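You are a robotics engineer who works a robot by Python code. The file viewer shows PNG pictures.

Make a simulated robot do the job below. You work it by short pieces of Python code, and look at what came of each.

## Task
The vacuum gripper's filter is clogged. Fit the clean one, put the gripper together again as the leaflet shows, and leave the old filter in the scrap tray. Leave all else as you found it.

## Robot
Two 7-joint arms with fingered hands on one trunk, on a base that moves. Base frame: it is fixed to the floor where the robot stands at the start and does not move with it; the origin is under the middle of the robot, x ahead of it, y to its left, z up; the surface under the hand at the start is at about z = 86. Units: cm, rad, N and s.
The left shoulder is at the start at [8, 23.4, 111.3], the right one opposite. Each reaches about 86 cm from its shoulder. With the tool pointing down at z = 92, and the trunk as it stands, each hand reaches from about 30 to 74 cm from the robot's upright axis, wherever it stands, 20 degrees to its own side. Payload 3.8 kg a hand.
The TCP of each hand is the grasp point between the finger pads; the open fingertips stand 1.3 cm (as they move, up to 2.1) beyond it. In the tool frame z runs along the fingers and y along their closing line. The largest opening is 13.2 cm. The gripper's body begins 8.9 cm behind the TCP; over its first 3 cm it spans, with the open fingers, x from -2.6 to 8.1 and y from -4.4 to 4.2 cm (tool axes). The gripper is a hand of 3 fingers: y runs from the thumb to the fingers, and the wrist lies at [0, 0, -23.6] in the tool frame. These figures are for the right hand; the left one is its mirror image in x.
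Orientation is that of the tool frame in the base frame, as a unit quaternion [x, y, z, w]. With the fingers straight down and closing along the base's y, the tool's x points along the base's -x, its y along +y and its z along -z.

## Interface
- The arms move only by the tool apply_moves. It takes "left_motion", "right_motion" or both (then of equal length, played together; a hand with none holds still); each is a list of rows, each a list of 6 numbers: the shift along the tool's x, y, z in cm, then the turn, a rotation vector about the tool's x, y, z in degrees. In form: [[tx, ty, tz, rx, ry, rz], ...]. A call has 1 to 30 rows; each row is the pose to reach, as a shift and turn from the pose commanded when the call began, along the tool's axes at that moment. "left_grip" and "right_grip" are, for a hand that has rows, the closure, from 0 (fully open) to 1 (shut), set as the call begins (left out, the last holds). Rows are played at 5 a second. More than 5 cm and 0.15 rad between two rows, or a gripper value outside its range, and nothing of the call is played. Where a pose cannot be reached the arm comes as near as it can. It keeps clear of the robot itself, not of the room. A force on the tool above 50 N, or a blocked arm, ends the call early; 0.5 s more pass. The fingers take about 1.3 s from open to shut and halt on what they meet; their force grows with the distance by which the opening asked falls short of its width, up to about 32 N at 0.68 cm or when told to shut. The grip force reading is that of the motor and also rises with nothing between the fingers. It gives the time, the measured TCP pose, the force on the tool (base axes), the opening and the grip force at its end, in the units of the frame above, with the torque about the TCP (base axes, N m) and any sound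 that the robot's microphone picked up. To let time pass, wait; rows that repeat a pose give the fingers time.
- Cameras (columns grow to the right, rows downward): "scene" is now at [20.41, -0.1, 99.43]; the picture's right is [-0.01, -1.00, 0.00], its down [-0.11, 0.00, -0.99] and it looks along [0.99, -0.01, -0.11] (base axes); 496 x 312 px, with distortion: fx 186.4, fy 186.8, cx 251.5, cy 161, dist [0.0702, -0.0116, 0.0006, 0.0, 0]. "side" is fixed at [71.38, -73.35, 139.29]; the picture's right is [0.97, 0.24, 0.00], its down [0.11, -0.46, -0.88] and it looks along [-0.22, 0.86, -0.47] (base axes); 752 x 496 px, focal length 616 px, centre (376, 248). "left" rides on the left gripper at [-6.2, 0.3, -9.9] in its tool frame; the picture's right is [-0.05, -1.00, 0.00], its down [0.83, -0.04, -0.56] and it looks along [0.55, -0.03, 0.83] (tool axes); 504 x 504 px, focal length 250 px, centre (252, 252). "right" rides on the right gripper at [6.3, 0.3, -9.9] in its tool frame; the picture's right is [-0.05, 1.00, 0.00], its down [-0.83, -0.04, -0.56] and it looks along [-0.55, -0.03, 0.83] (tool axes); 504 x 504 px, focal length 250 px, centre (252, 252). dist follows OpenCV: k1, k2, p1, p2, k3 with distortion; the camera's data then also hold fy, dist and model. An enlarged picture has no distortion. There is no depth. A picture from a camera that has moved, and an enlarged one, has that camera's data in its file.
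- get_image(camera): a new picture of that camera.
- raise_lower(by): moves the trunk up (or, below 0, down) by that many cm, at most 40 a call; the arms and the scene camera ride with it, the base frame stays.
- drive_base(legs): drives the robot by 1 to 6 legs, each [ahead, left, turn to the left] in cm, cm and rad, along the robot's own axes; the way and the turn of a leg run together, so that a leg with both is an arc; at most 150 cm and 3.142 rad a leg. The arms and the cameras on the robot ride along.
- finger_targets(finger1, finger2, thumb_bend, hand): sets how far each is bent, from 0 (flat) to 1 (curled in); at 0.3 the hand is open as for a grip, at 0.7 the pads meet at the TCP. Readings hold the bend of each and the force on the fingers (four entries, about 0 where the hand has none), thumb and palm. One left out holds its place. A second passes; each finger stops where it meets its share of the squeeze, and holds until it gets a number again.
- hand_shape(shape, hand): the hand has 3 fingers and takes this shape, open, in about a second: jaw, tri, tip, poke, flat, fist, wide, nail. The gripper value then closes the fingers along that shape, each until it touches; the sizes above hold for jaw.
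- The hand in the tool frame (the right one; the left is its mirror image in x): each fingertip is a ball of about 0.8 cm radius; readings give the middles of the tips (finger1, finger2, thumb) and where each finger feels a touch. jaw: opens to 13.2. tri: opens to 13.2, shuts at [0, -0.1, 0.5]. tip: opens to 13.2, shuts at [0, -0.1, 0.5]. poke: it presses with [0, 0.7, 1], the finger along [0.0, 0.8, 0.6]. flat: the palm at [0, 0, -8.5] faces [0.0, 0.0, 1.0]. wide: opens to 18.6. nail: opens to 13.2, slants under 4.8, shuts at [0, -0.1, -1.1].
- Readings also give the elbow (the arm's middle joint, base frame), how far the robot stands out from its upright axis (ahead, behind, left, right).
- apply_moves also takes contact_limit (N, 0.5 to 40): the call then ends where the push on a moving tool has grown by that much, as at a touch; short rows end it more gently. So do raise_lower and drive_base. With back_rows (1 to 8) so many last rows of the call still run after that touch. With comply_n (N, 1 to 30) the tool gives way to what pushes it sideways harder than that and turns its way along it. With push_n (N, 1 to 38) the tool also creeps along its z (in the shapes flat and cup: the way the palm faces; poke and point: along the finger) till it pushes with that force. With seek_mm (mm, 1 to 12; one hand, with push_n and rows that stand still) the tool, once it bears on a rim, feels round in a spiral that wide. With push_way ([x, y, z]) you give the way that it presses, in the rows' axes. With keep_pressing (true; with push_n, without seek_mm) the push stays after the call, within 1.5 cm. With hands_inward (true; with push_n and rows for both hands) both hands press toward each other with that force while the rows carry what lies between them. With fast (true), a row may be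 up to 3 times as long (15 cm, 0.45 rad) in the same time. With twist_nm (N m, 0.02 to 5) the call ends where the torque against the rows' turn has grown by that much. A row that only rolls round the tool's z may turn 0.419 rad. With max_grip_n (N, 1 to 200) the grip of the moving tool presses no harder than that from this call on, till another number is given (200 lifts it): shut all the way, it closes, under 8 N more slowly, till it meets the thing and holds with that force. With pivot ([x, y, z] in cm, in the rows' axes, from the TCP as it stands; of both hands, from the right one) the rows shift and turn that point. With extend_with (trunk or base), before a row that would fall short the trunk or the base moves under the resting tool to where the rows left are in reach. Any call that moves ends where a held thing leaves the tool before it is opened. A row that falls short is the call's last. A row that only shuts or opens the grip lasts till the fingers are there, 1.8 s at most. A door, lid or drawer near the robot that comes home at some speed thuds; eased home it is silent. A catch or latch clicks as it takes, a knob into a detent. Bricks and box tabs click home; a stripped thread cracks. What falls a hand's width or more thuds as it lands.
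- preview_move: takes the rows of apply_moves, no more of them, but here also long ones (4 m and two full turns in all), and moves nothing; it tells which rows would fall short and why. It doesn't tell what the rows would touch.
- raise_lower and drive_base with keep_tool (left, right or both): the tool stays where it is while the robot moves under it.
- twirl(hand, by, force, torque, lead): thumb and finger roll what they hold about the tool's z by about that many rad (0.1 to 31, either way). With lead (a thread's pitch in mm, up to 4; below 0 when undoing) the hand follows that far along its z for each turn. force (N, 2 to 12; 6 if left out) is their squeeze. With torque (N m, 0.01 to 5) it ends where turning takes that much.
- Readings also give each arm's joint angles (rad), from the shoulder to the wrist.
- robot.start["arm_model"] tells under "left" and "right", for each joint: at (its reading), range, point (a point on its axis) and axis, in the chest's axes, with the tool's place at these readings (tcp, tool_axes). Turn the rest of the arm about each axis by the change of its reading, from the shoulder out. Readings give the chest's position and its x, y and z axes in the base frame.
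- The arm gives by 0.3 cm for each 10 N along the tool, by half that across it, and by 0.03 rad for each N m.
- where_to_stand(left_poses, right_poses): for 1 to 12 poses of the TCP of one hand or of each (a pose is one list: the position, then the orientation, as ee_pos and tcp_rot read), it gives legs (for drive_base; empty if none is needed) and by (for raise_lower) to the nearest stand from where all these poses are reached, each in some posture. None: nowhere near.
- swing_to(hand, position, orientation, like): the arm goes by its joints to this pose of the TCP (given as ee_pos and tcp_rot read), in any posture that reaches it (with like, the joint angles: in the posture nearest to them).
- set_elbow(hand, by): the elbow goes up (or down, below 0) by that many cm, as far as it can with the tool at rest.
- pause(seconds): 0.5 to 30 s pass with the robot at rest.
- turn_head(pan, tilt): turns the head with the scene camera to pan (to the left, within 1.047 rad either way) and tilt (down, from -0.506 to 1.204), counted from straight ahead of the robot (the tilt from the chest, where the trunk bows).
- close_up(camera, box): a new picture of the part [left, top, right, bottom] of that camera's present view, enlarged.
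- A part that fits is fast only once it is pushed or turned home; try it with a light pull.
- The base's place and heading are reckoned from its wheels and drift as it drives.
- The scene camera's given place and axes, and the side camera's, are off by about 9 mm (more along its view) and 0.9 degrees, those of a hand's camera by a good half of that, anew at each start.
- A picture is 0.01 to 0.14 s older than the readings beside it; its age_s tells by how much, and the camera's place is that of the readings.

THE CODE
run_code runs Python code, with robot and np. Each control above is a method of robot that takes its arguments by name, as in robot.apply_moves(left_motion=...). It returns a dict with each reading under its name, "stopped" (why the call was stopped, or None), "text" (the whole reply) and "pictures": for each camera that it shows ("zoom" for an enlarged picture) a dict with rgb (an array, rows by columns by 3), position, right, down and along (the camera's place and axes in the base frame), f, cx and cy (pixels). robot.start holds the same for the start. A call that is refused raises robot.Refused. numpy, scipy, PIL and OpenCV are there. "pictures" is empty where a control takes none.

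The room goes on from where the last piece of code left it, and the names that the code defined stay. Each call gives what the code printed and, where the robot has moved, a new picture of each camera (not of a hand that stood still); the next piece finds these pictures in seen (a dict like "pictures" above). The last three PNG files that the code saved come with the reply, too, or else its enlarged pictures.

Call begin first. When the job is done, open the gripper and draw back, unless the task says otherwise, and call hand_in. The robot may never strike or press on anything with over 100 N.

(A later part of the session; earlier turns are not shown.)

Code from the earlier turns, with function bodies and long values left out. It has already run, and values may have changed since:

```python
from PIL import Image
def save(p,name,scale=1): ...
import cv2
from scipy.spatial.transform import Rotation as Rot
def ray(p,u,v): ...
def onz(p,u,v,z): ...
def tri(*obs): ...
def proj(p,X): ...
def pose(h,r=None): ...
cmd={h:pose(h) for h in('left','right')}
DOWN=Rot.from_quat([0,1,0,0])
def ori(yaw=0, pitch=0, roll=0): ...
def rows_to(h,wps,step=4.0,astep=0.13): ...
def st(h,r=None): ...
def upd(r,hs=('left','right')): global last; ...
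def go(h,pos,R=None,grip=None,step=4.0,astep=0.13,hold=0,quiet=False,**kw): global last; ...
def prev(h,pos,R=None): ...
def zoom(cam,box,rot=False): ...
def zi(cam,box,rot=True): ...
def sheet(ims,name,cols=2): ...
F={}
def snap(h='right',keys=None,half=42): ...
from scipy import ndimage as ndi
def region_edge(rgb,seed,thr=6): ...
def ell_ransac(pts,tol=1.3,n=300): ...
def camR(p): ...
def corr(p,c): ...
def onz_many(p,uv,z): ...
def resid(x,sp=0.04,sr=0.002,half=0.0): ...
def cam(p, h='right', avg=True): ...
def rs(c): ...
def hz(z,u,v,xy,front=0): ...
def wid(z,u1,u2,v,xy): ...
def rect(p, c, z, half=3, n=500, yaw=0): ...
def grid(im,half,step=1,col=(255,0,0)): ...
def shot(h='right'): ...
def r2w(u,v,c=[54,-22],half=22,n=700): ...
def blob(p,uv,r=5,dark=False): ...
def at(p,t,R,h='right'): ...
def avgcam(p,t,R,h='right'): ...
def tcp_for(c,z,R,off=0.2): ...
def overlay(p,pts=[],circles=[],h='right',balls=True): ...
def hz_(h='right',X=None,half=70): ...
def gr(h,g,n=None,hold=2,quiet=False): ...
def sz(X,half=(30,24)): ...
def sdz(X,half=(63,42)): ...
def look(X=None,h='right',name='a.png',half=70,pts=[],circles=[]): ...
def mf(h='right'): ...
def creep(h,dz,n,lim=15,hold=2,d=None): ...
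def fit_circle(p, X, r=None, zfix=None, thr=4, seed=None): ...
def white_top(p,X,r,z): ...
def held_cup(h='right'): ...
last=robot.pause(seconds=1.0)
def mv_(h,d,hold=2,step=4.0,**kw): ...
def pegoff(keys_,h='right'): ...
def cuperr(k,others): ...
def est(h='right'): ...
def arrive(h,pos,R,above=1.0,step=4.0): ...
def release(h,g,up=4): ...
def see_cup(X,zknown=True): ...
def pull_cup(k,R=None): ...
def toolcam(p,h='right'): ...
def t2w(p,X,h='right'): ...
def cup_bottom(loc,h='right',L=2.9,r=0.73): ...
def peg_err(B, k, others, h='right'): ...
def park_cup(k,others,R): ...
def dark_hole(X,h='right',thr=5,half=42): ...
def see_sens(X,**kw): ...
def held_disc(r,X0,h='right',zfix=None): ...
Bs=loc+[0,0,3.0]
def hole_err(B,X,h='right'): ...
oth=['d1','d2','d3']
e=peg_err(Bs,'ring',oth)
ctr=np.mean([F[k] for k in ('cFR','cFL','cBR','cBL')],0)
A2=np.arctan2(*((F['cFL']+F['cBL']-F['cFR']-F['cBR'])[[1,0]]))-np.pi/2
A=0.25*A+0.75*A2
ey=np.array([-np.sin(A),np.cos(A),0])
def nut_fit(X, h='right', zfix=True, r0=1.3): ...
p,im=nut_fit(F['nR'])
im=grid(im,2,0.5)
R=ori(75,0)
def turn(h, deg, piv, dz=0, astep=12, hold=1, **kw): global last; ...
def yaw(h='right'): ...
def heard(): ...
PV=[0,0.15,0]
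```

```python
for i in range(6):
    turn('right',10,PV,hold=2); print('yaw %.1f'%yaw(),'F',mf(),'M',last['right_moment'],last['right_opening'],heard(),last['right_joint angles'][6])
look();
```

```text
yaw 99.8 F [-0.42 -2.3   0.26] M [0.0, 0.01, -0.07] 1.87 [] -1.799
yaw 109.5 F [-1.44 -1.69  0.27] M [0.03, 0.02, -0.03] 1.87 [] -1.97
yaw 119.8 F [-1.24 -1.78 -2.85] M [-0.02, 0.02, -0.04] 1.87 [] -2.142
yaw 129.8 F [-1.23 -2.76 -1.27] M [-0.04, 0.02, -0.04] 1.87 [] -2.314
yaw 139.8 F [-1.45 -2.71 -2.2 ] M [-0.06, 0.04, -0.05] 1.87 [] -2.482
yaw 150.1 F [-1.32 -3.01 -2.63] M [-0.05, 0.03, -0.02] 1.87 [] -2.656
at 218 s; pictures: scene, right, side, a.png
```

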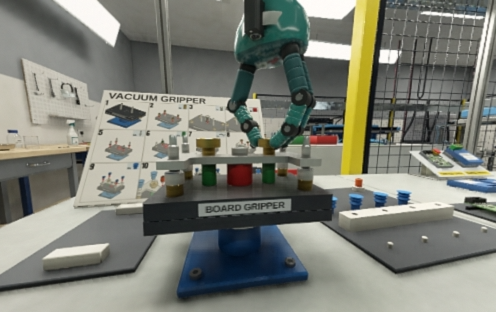

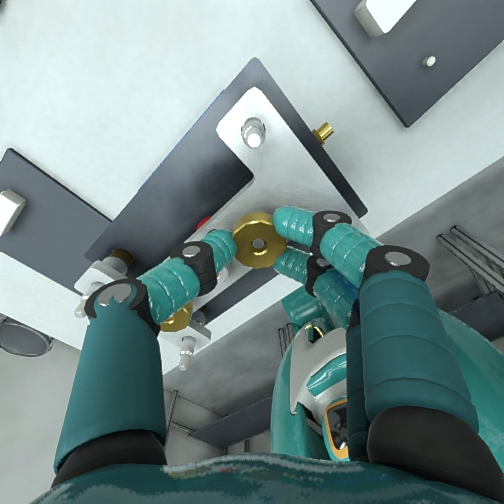

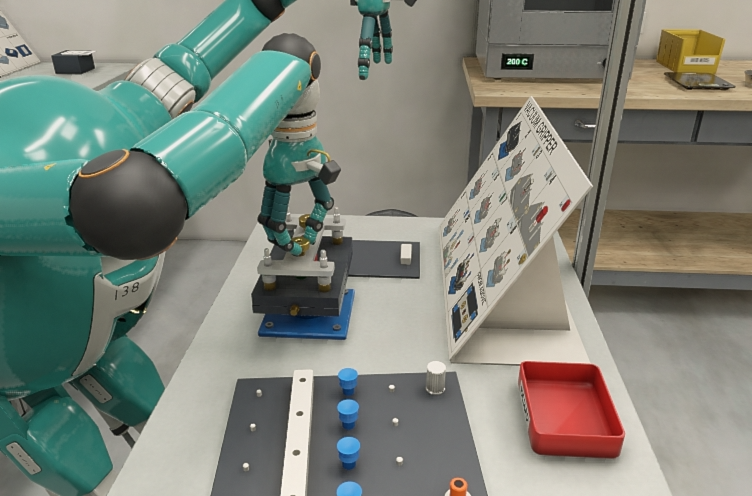

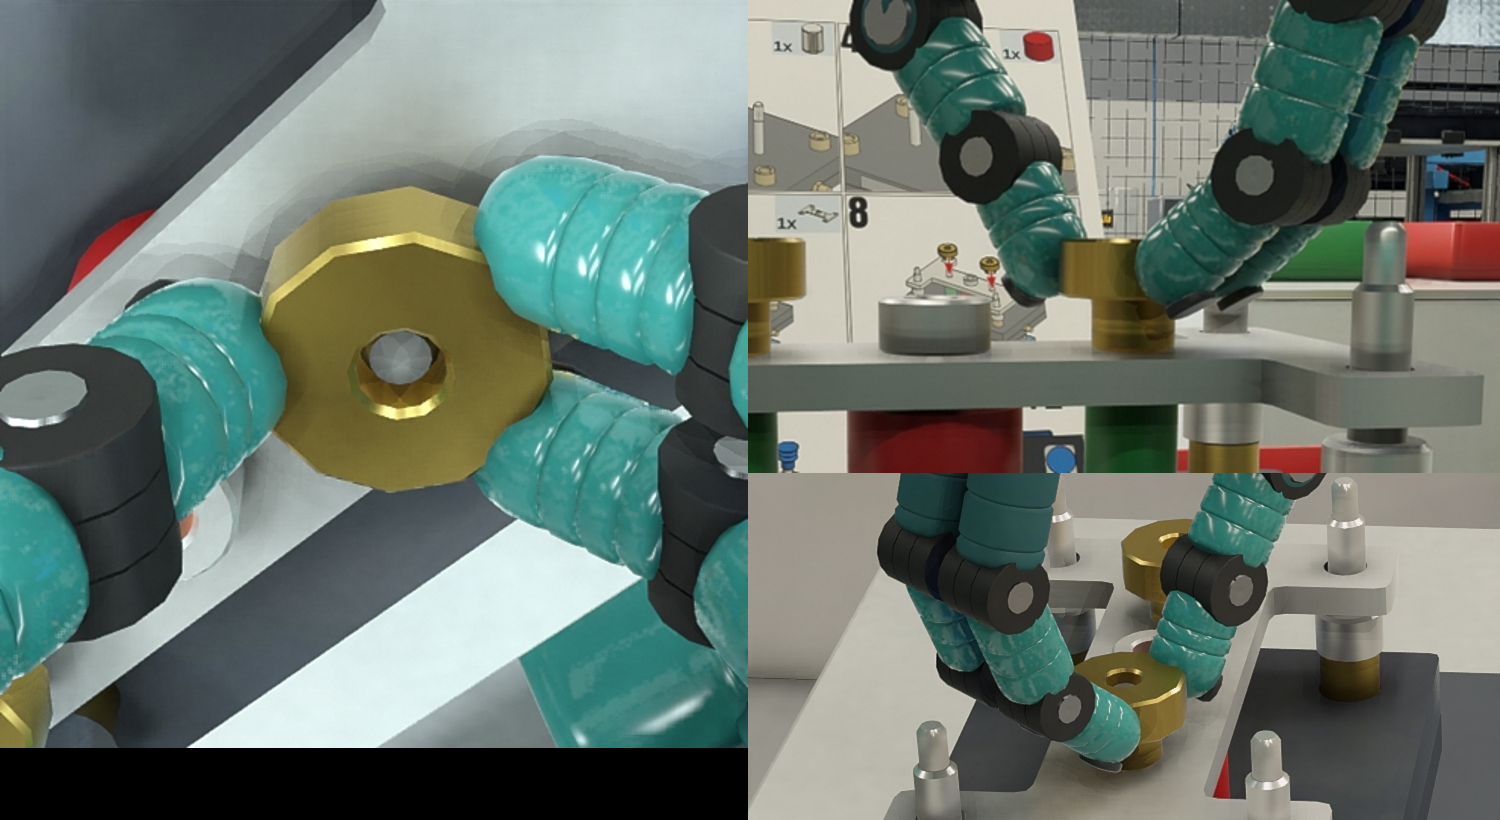

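```python
def stroke(h,c,z,y0,y1,dz=0,n=12,gopen=0.75,show=True,**kw):
    # open, swing back to yaw y0, grip at height z over centre c, turn to y1
    gr(h,gopen,hold=1,quiet=True)
    turn(h,y0-(cmd[h][1]*DOWN.inv()).as_euler('ZYX',degrees=True)[0],PV,astep=22,hold=0)
    R=ori(y0,0); go(h,tcp_for(c,z,R,PV[1]),R,hold=1,quiet=True)
    gr(h,1.0,n,hold=4,quiet=True); f0=mf(h); op=last[h+'_opening']
    r=turn(h,y1-y0,PV,dz=dz,hold=2,**kw)
    if show: print('z %.2f/%.2f'%(cmd[h][0][2],pose(h)[0][2]),'op',op,last[h+'_opening'],'F0',f0,'F',mf(h),'M',last[h+'_moment'],heard() or '',r['stopped'] or '')
    return r
cR=F['nR']+[-0.04,0.0,0]
tot=75
for i in range(8):
    stroke('right',cR,100.75+0.125*tot/360,72,155,dz=0.03); tot+=83
print(tot)
def nutpic(name='a.png'):
    z=zoom('scene',[195,112,291,172]); save(z,name,3); return z
nutpic();
```

```text
z 100.81/100.88 op 2.0 1.98 F0 [-0.6   0.03  0.23] F [-3.72 -0.21 -0.38] M [-0.04, 0.01, -0.01]  
z 100.83/100.92 op 2.05 2.06 F0 [-0.43  0.03 -0.03] F [-0.74 -2.78  0.17] M [-0.05, 0.01, -0.01]  
z 100.86/101.02 op 2.2 2.07 F0 [-0.29  0.28  0.2 ] F [-3.32 -0.08  0.47] M [-0.04, 0.01, -0.03]  
z 100.89/101.06 op 2.04 1.95 F0 [-0.39  0.14 -0.07] F [-1.17 -2.55  0.33] M [-0.07, 0.0, -0.03]  
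z 100.92/101.17 op 1.87 1.9 F0 [-0.49 -0.15 -0.07] F [-3.64  0.34 -0.2 ] M [-0.06, 0.03, -0.01]  
z 100.95/101.15 op 1.99 1.95 F0 [0.   0.09 0.12] F [-1.4  -0.88  0.23] M [-0.04, 0.01, -0.05]  
z 100.98/101.06 op 2.1 2.07 F0 [0.11 0.11 0.16] F [-3.03 -1.85  0.46] M [-0.08, 0.05, 0.0]  
z 101.01/101.23 op 2.2 2.06 F0 [-0.2   0.05  0.08] F [-3.27  0.46  0.5 ] M [-0.03, 0.07, -0.02]  
739
at 275 s; pictures: scene, right, side, a.png
```

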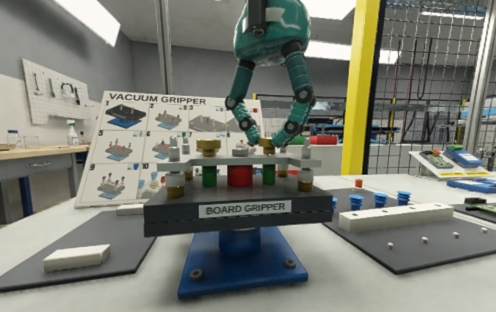

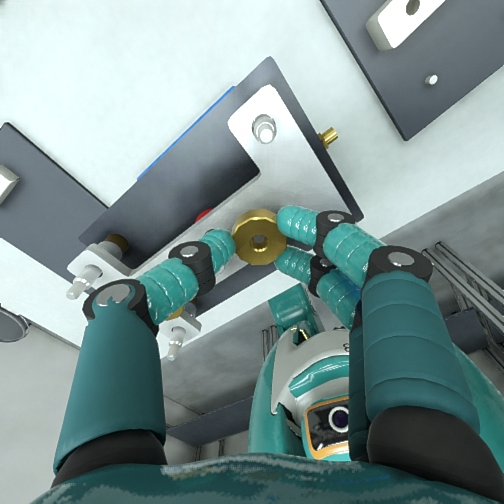

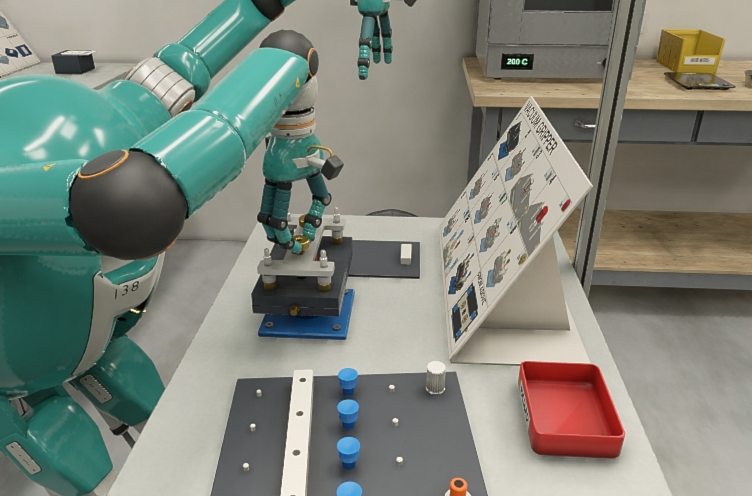

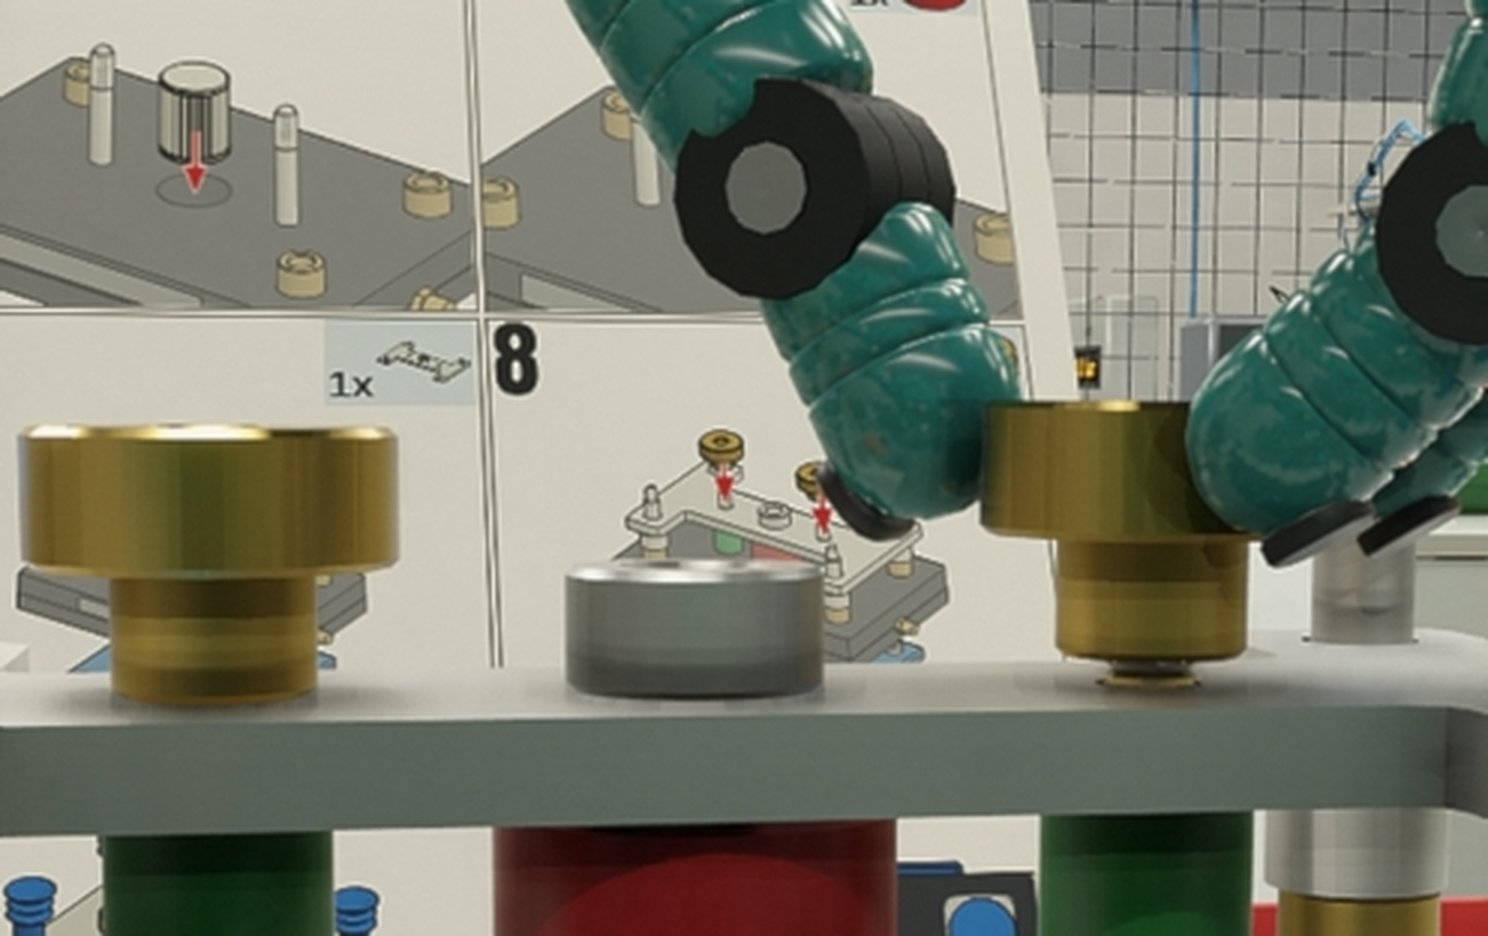

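```python
def cyaw(h='right'): return (cmd[h][1]*DOWN.inv()).as_euler('ZYX',degrees=True)[0]
def sweep(h,deg,seg=70,pitch=0.125,fz=0,**kw):
    n=int(np.ceil(abs(deg)/seg)); fm=0
    for i in range(n):
        r=turn(h,deg/n,PV,dz=pitch*deg/n/360,hold=2,**kw); f=mf(h); fm=max(fm,np.linalg.norm(f[:2]))
        if r['stopped'] or heard(): print('   ',r['stopped'],heard())
        if r['stopped']: return r,fm
        d=(f-[0,0,fz])/50
        if np.linalg.norm(d)>0.03 and i<n-1: mv_(h,np.clip(d,-0.12,0.12),hold=0)
    return r,fm
def regrip(h,c,z,y0,n=12,gopen=0.75):
    gr(h,gopen,hold=1,quiet=True)
    turn(h,y0-cyaw(h),PV,astep=22,hold=0)
    R=ori(y0,0); go(h,tcp_for(c,z,R,PV[1]),R,hold=1,quiet=True)
    gr(h,1.0,n,hold=4,quiet=True)
def undo(c,tot,y0,y1,nmax,h='right',z0=100.72):
    for i in range(nmax):
        regrip(h,c,z0+0.125*tot/360,y0); f0=mf(h); op=last[h+'_opening']
        r,fm=sweep(h,y1-y0); tot+=y1-y0; f1=mf(h); M=last[h+'_moment']
        mv_(h,[0,0,0.15],hold=3); f2=mf(h)
        print('turns %.2f z %.2f'%(tot/360,pose(h)[0][2]),'op',op,'F0',f0,'Fmax %.1f'%fm,'F',f1,'Mz',M[2],'pull %.1f'%f2[2],heard() or '')
        if f2[2]>-1.2:
            mv_(h,[0,0,0.15],hold=3); f2=mf(h); print('   pull more %.1f'%f2[2])
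            if f2[2]>-1.5: return tot,True
            mv_(h,[0,0,-0.15],hold=0)
        mv_(h,[0,0,-0.15],hold=0)
    return tot,False
cR=F['nR']+[-0.06,-0.02,0]
tot,free=undo(cR,tot,-50,150,4)
nutpic();
```

```text
turns 2.61 z 101.26 op 1.97 F0 [-0.04 -0.13 -0.16] Fmax 3.1 F [ 0.32 -2.06 -0.5 ] Mz -0.02 pull -2.8 
turns 3.16 z 101.34 op 2.06 F0 [0.23 0.49 0.08] Fmax 4.3 F [ 1.91 -2.2   0.14] Mz -0.05 pull -3.5 
turns 3.72 z 101.30 op 1.95 F0 [-0.16 -0.12  0.23] Fmax 3.8 F [0.03 0.24 0.33] Mz -0.05 pull -2.3 
turns 4.28 z 101.52 op 1.93 F0 [-0.01 -0.44  0.01] Fmax 2.3 F [-2.12 -0.77  0.05] Mz 0.02 pull -0.6 
   pull more -1.9
at 329 s; pictures: scene, right, side, a.png
```

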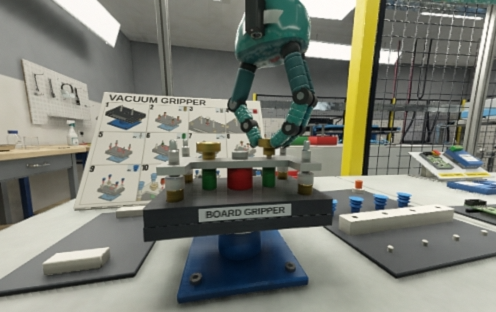

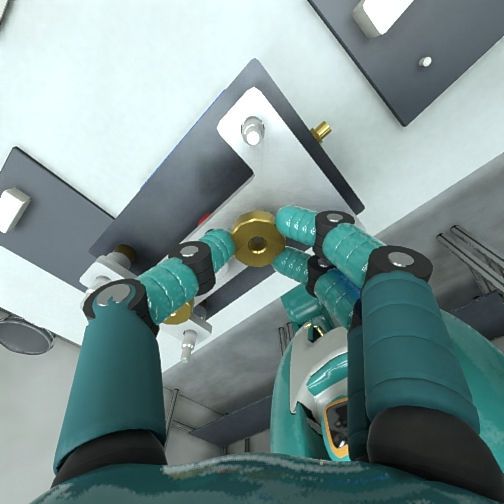

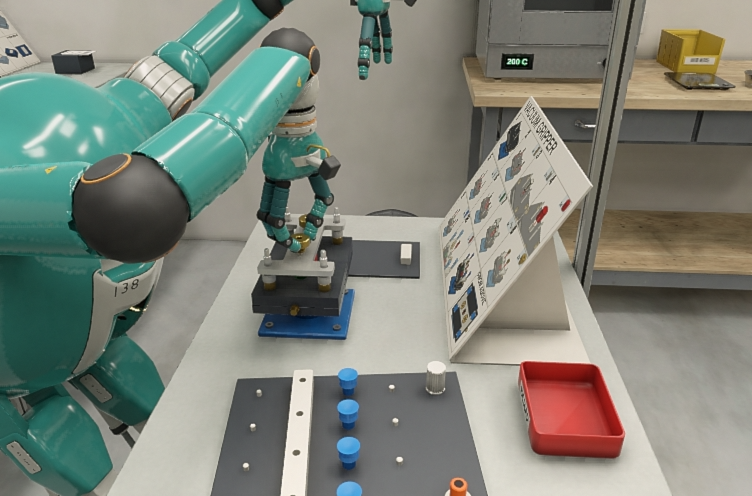

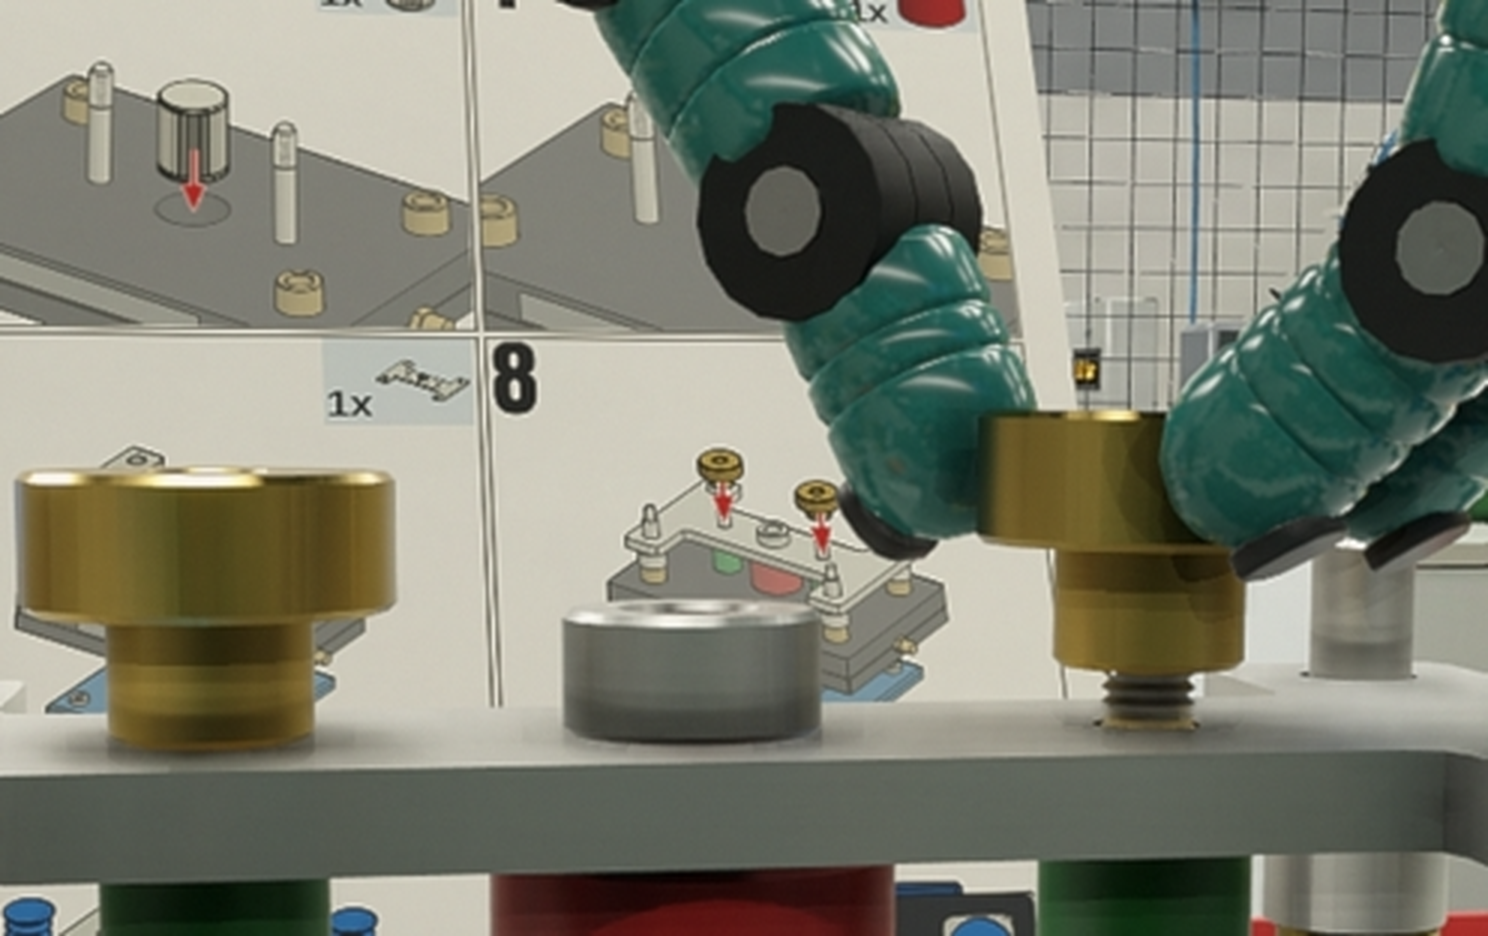

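```python
mv_('right',[-0.04,-0.02,0],hold=2);print(mf())
creep('right',0.12,5,lim=5,hold=3)
nutpic();
```

```text
[-1.   -0.6   1.49]
  z cmd 101.37 [ 42.53  -2.46 101.42] F [-0.68  0.46 -0.85] op 1.86 gf 10.0  
  z cmd 101.49 [ 42.52  -2.42 101.55] F [-0.84  0.09 -1.02] op 1.86 gf 10.5  
  z cmd 101.61 [ 42.74  -2.4  101.73] F [-1.74 -0.8  -1.33] op 1.81 gf 11.6  
  z cmd 101.73 [ 42.64  -2.39 101.83] F [-0.72 -0.4  -1.26] op 1.81 gf 8.5  
  z cmd 101.85 [ 42.65  -2.44 101.94] F [-0.45 -0.22 -0.69] op 1.81 gf 8.3
at 335 s; pictures: scene, right, side, a.png
```

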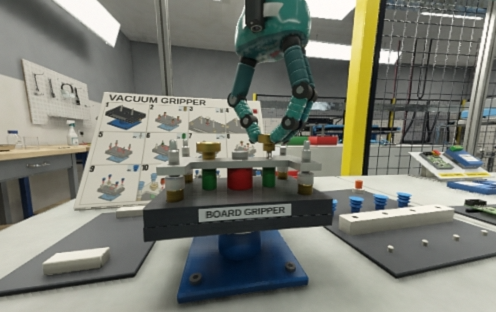

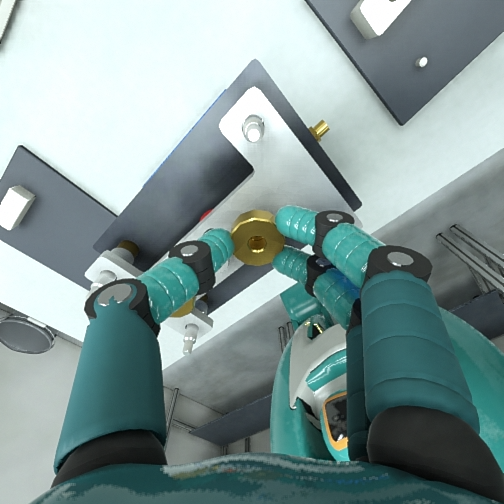

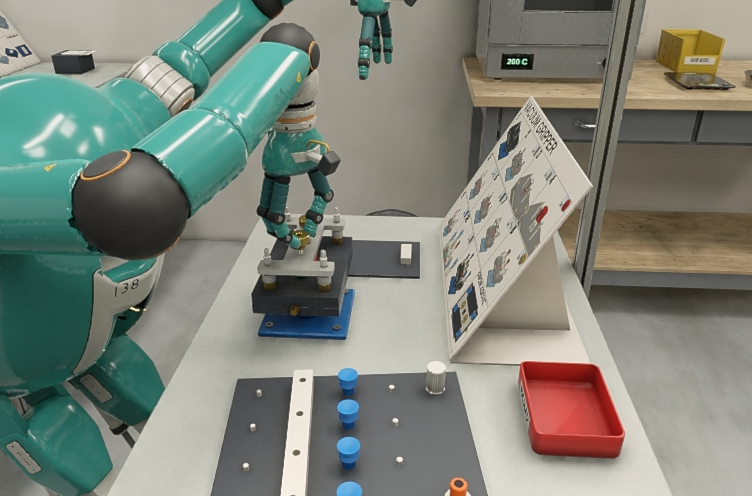

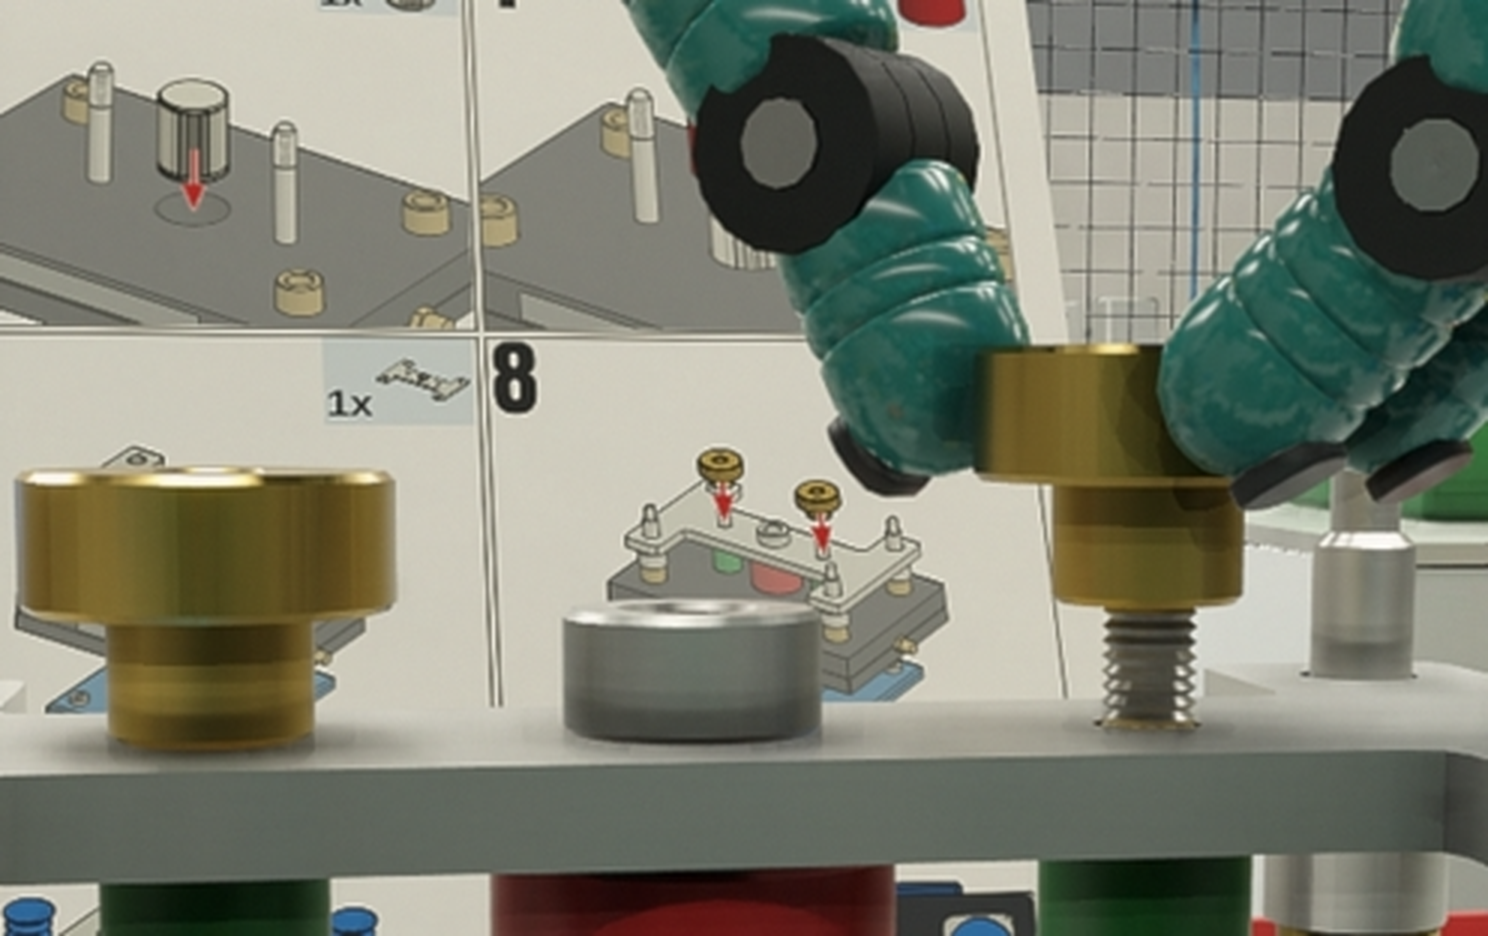

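```python
from scipy.optimize import minimize
def gradmag(rgb,s):
    g=cv2.GaussianBlur(rgb.astype(np.float32),(0,0),s)
    return np.sqrt(((cv2.Sobel(g,cv2.CV_32F,1,0)/8)**2+(cv2.Sobel(g,cv2.CV_32F,0,1)/8)**2).sum(2))*s
def projm(p,W):
    d=W-p['position'];z=d@p['along'];return p['cx']+p['f']*(d@p['right'])/z,p['cy']+p['f']*(d@p['down'])/z
def poly(r,th,n=12,m=8):
    a=th+np.arange(n+1)*2*np.pi/n;V=r*np.c_[np.cos(a),np.sin(a),0*a];s=(np.arange(m)+0.5)/m
    return np.concatenate([V[i]+np.outer(s,V[i+1]-V[i]) for i in range(n)])
def fit_model(q,model,x0,ranges,nrand=3000,cap=14):
    G=[np.minimum(gradmag(q['rgb'],s),cap) for s in (3,1.2)]
    def sc(x,g):
        u,v=projm(q,model(x));return -ndi.map_coordinates(g,[v,u],order=1).mean()
    rng=np.random.default_rng(1);X=np.array(x0)+rng.uniform(-1,1,(nrand,len(x0)))*ranges
    S=np.array([sc(x,G[0]) for x in X]);best=None
    for i in np.argsort(S)[:10]:
        x=X[i]
        for g in G:
            r=minimize(sc,x,args=(g,),method='Nelder-Mead',options={'xatol':1e-3,'fatol':1e-3,'initial_simplex':np.vstack([x,x+np.diag(np.array(ranges)*0.12)])});x=r.x
        if best is None or r.fun<best[0]: best=(r.fun,x)
    im=q['rgb'].copy();u,v=projm(q,model(best[1]))
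    for a,b in zip(u,v): cv2.circle(im,(int(round(a)),int(round(b))),1,(255,0,0),-1)
    return best[1],-best[0],Image.fromarray(im)
def nutmodel(x): return np.concatenate([poly(1.345,x[3]),poly(0.49,x[3],m=5)])+x[:3]
def held_nut(h='right'):
    t,R=pose(h); p=hz_(h,t+R.apply([0,0.15,0.2]),45); q=toolcam(p,h)
    x,s,im=fit_model(q,nutmodel,[0,0.15,0.1,0],[0.3,0.3,0.35,0.27]); return x,s,im
creep('right',0.3,3,lim=5)
mv_('right',[0,0,3],step=1,hold=0)
turn('right',-134,PV,astep=20)
x,s,im=held_nut();print(x,s);im.resize((900,900)).save('a.png')
```

```text
z cmd 102.15 [ 42.54  -2.49 102.23] F [-0.2  -0.28 -0.5 ] op 1.81 gf 8.7  
  z cmd 102.45 [ 42.55  -2.39 102.43] F [-0.37  0.12 -0.59] op 1.82 gf 12.0  
  z cmd 102.75 [ 42.7   -2.45 102.8 ] F [ 0.08  0.17 -0.73] op 1.82 gf 12.0  
[ 0.06  0.17  0.11 -0.04] 12.545783042907715
at 340 s; pictures: scene, right, side, a.png
```

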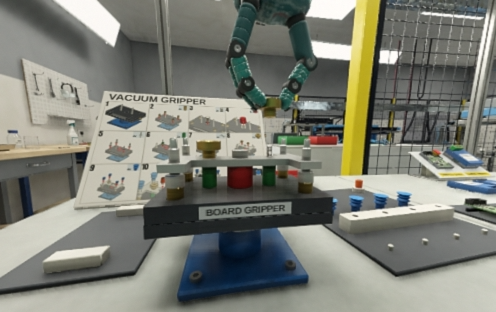

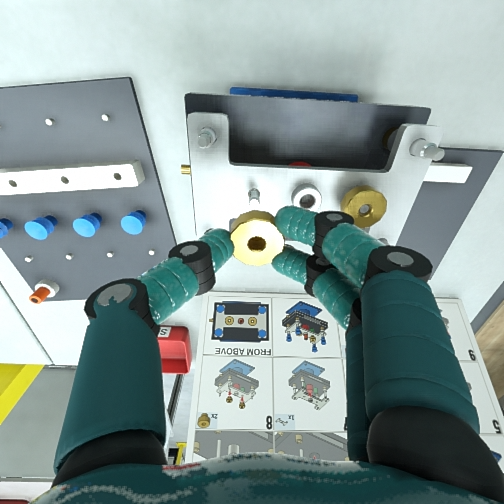

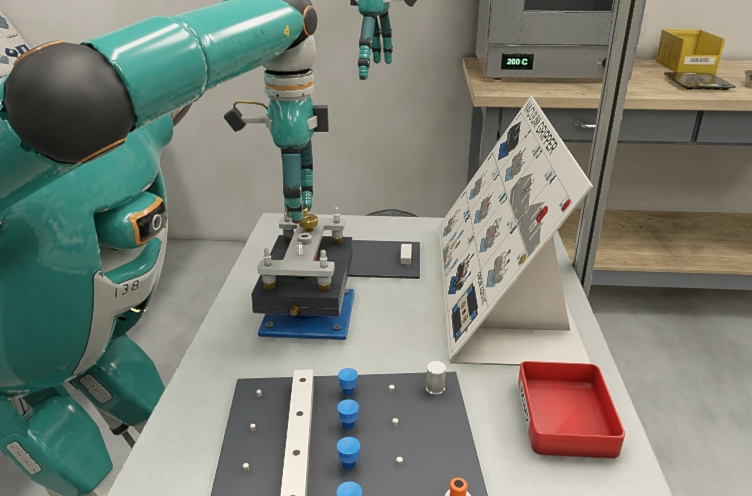

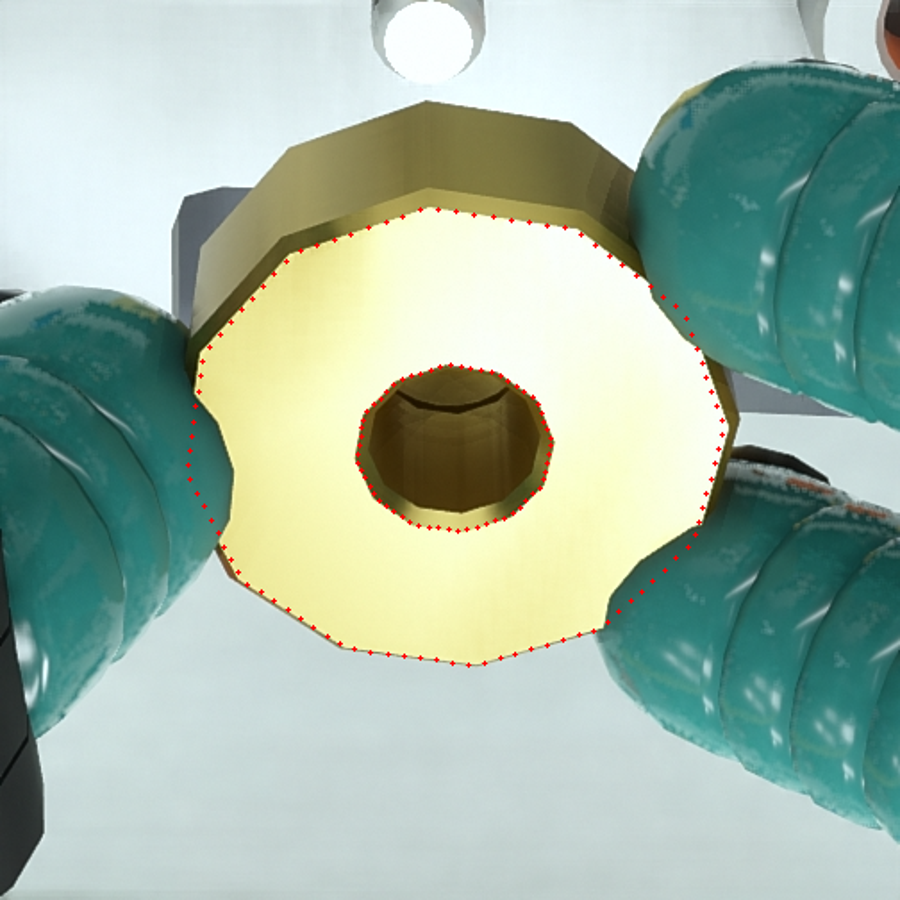

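```python
def park(B,k,others,R,lim=3,n=9,ztop=106):
    tgt=F[k]-R.apply(B)
    go('right',[tgt[0],tgt[1],ztop],R,quiet=True)
    arrive('right',tgt+[0,0,1.2],R)
    for dz in (-0.5,-0.3):
        e=peg_err(B,k,others); mv_('right',[-e[0]*0.8,-e[1]*0.8,dz])
    e=peg_err(B,k,others); mv_('right',[-e[0]*0.6,-e[1]*0.6,0.15-e[2]])
    creep('right',-0.15,n,lim=lim)
    return peg_err(B,k,others)
Bn=x[:3]+[0,0,2.05]
e=park(Bn,'a1',['a0','a2','a3'],ori(16,0))
look();
```

```text
err [ 0.02 -0.08  1.33] 3 spread [0.03 0.05]
  err [-0.04 -0.01  0.83] 3 spread [0.01 0.05]
  err [-0.03 -0.04  0.47] 3 spread [0.02 0.05]
  z cmd 89.41 [ 43.94 -24.31  89.54] F [ 0.12  0.14 -0.6 ] op 1.78 gf 12.1  
  z cmd 89.26 [ 44.06 -24.1   89.3 ] F [-0.25 -0.34 -0.53] op 1.78 gf 11.5  
  z cmd 89.11 [ 44.07 -24.23  89.27] F [-0.28 -0.15 -0.39] op 1.78 gf 12.5  
  z cmd 88.96 [ 43.95 -24.17  89.03] F [-0.21  0.21 -0.54] op 1.78 gf 12.3  
  z cmd 88.81 [ 44.08 -24.15  89.02] F [-0.13 -0.07  0.33] op 1.78 gf 12.0  
  z cmd 88.66 [ 44.07 -24.15  88.98] F [ 0.   -0.43  1.82] op 1.78 gf 11.8  
  z cmd 88.51 [ 43.9  -24.26  88.87] F [-0.25 -0.7   4.3 ] op 1.78 gf 11.8  
  err [-0.04  0.07 -0.59] 3 spread [0.04 0.05]
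at 351 s; pictures: scene, right, side, a.png
```

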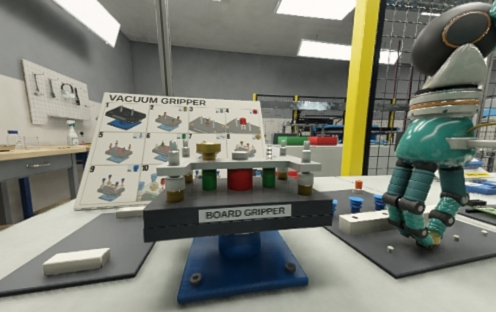

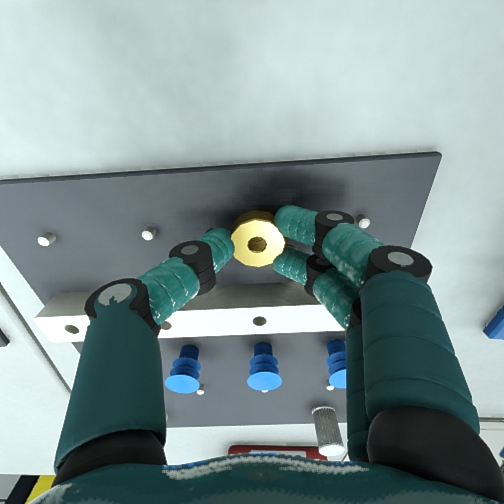

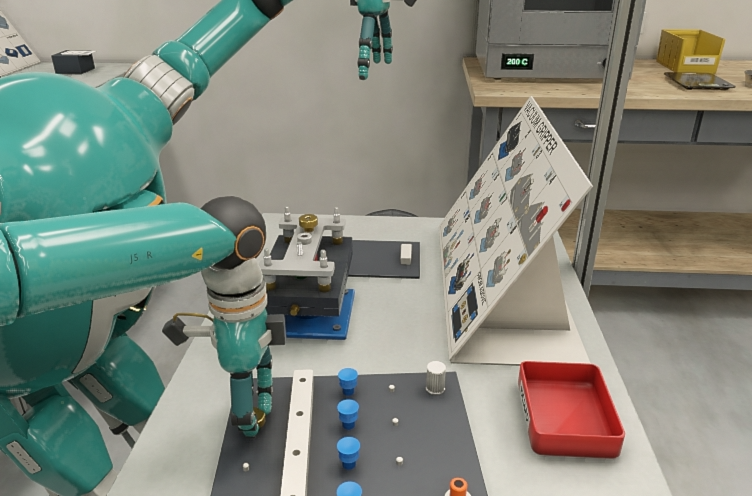

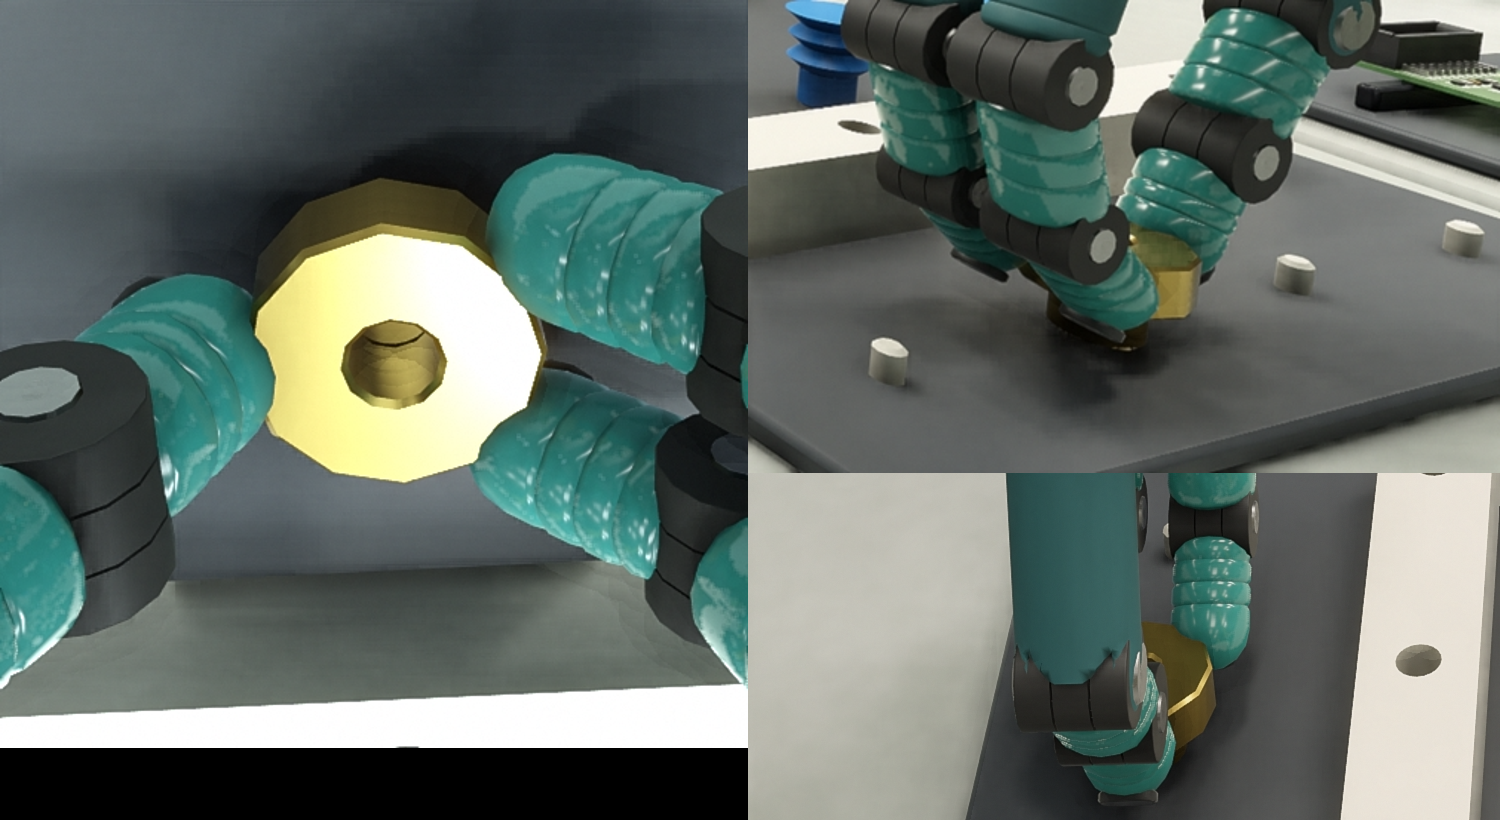

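```python
mv_('right',[0,0,0.15]); release('right',0.72,4)
go('right',[*cmd['right'][0][:2],107],None,quiet=True)
R=ori(48,0)
go('right',[*F['nL'][:2],107],R,quiet=True)
arrive('right',tcp_for(F['nL'],103.5,R,0.15),R)
def see_nut(X,h='right',rz=0.1):
    p=hz_(h,X,45); x,s,im=fit_model(p,lambda x:nutmodel(np.r_[x[0],x[1],X[2],x[2]]),[X[0],X[1],0],[0.3,0.3,0.27],1500); return np.r_[x[:2],X[2]],x[2],s,im
c,th,s,im=see_nut(F['nL']); print(c,F['nL'],np.degrees(th),s)
e=tcp_for(c,0,R,0.15)-est(); print(e[:2])
cL=F['nL']+np.r_[e[:2]*0.7,0]
go('right',tcp_for(cL,100.72,R,0.15),R,step=0.7,hold=2)
gr('right',1.0,20,hold=6); print(mf())
for d in (3,3,3,3,8,10,20,25):
    turn('right',d,PV,hold=2); print('yaw %.1f'%yaw(),'F',mf(),'M',last['right_moment'],last['right_opening'],heard())
totL=75
look();
```

```text
released: open 3.59 F [-0.29  0.13  0.76]
[ 41.36   4.9  100.75] [ 41.24   4.85 100.75] 10.848684020258213 10.304001808166504
[-0.02  0.06]
right t=361.2 pos [ 41.4    4.85 100.85] ypr [48.26 -0.1  -0.05] F [0.8, 0.9, 0.2] M [0.03, 0.04, 0.03] open 3.59 gf 0.1 stop: None
right t=363.6 pos [ 41.54   4.85 100.73] ypr [48.01  0.    0.  ] F [1.4, -1.2, -0.7] M [-0.02, -0.01, -0.06] open 1.91 gf 20.2 stop: None
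   tips [[1.22, 1.84, 0.51], [-1.19, 1.64, 0.44], [-0.06, -1.82, 0.43]] [9.3, 8.5, 0.0, 0.0, 19.1, 0.0]
[ 1.01 -0.55  0.12]
yaw 50.8 F [ 0.69  0.31 -0.37] M [0.02, 0.0, -0.09] 1.9 []
yaw 53.7 F [ 0.61  2.05 -3.86] M [0.02, 0.02, -0.1] 1.91 []
yaw 56.8 F [ 2.09  2.09 -3.59] M [0.01, -0.01, -0.12] 1.91 []
yaw 59.6 F [ 0.69  1.69 -1.35] M [0.0, -0.03, -0.11] 1.91 []
yaw 67.7 F [-0.2   1.48 -2.17] M [0.01, -0.01, -0.07] 1.91 []
yaw 77.8 F [-0.34  2.9  -2.38] M [-0.02, -0.01, -0.05] 1.91 []
yaw 97.9 F [-0.21  3.42  0.26] M [0.01, 0.01, -0.01] 1.91 []
yaw 123.0 F [-2.86  2.4  -0.3 ] M [-0.01, 0.02, -0.04] 1.91 []
at 371 s; pictures: scene, right, side, a.png
```

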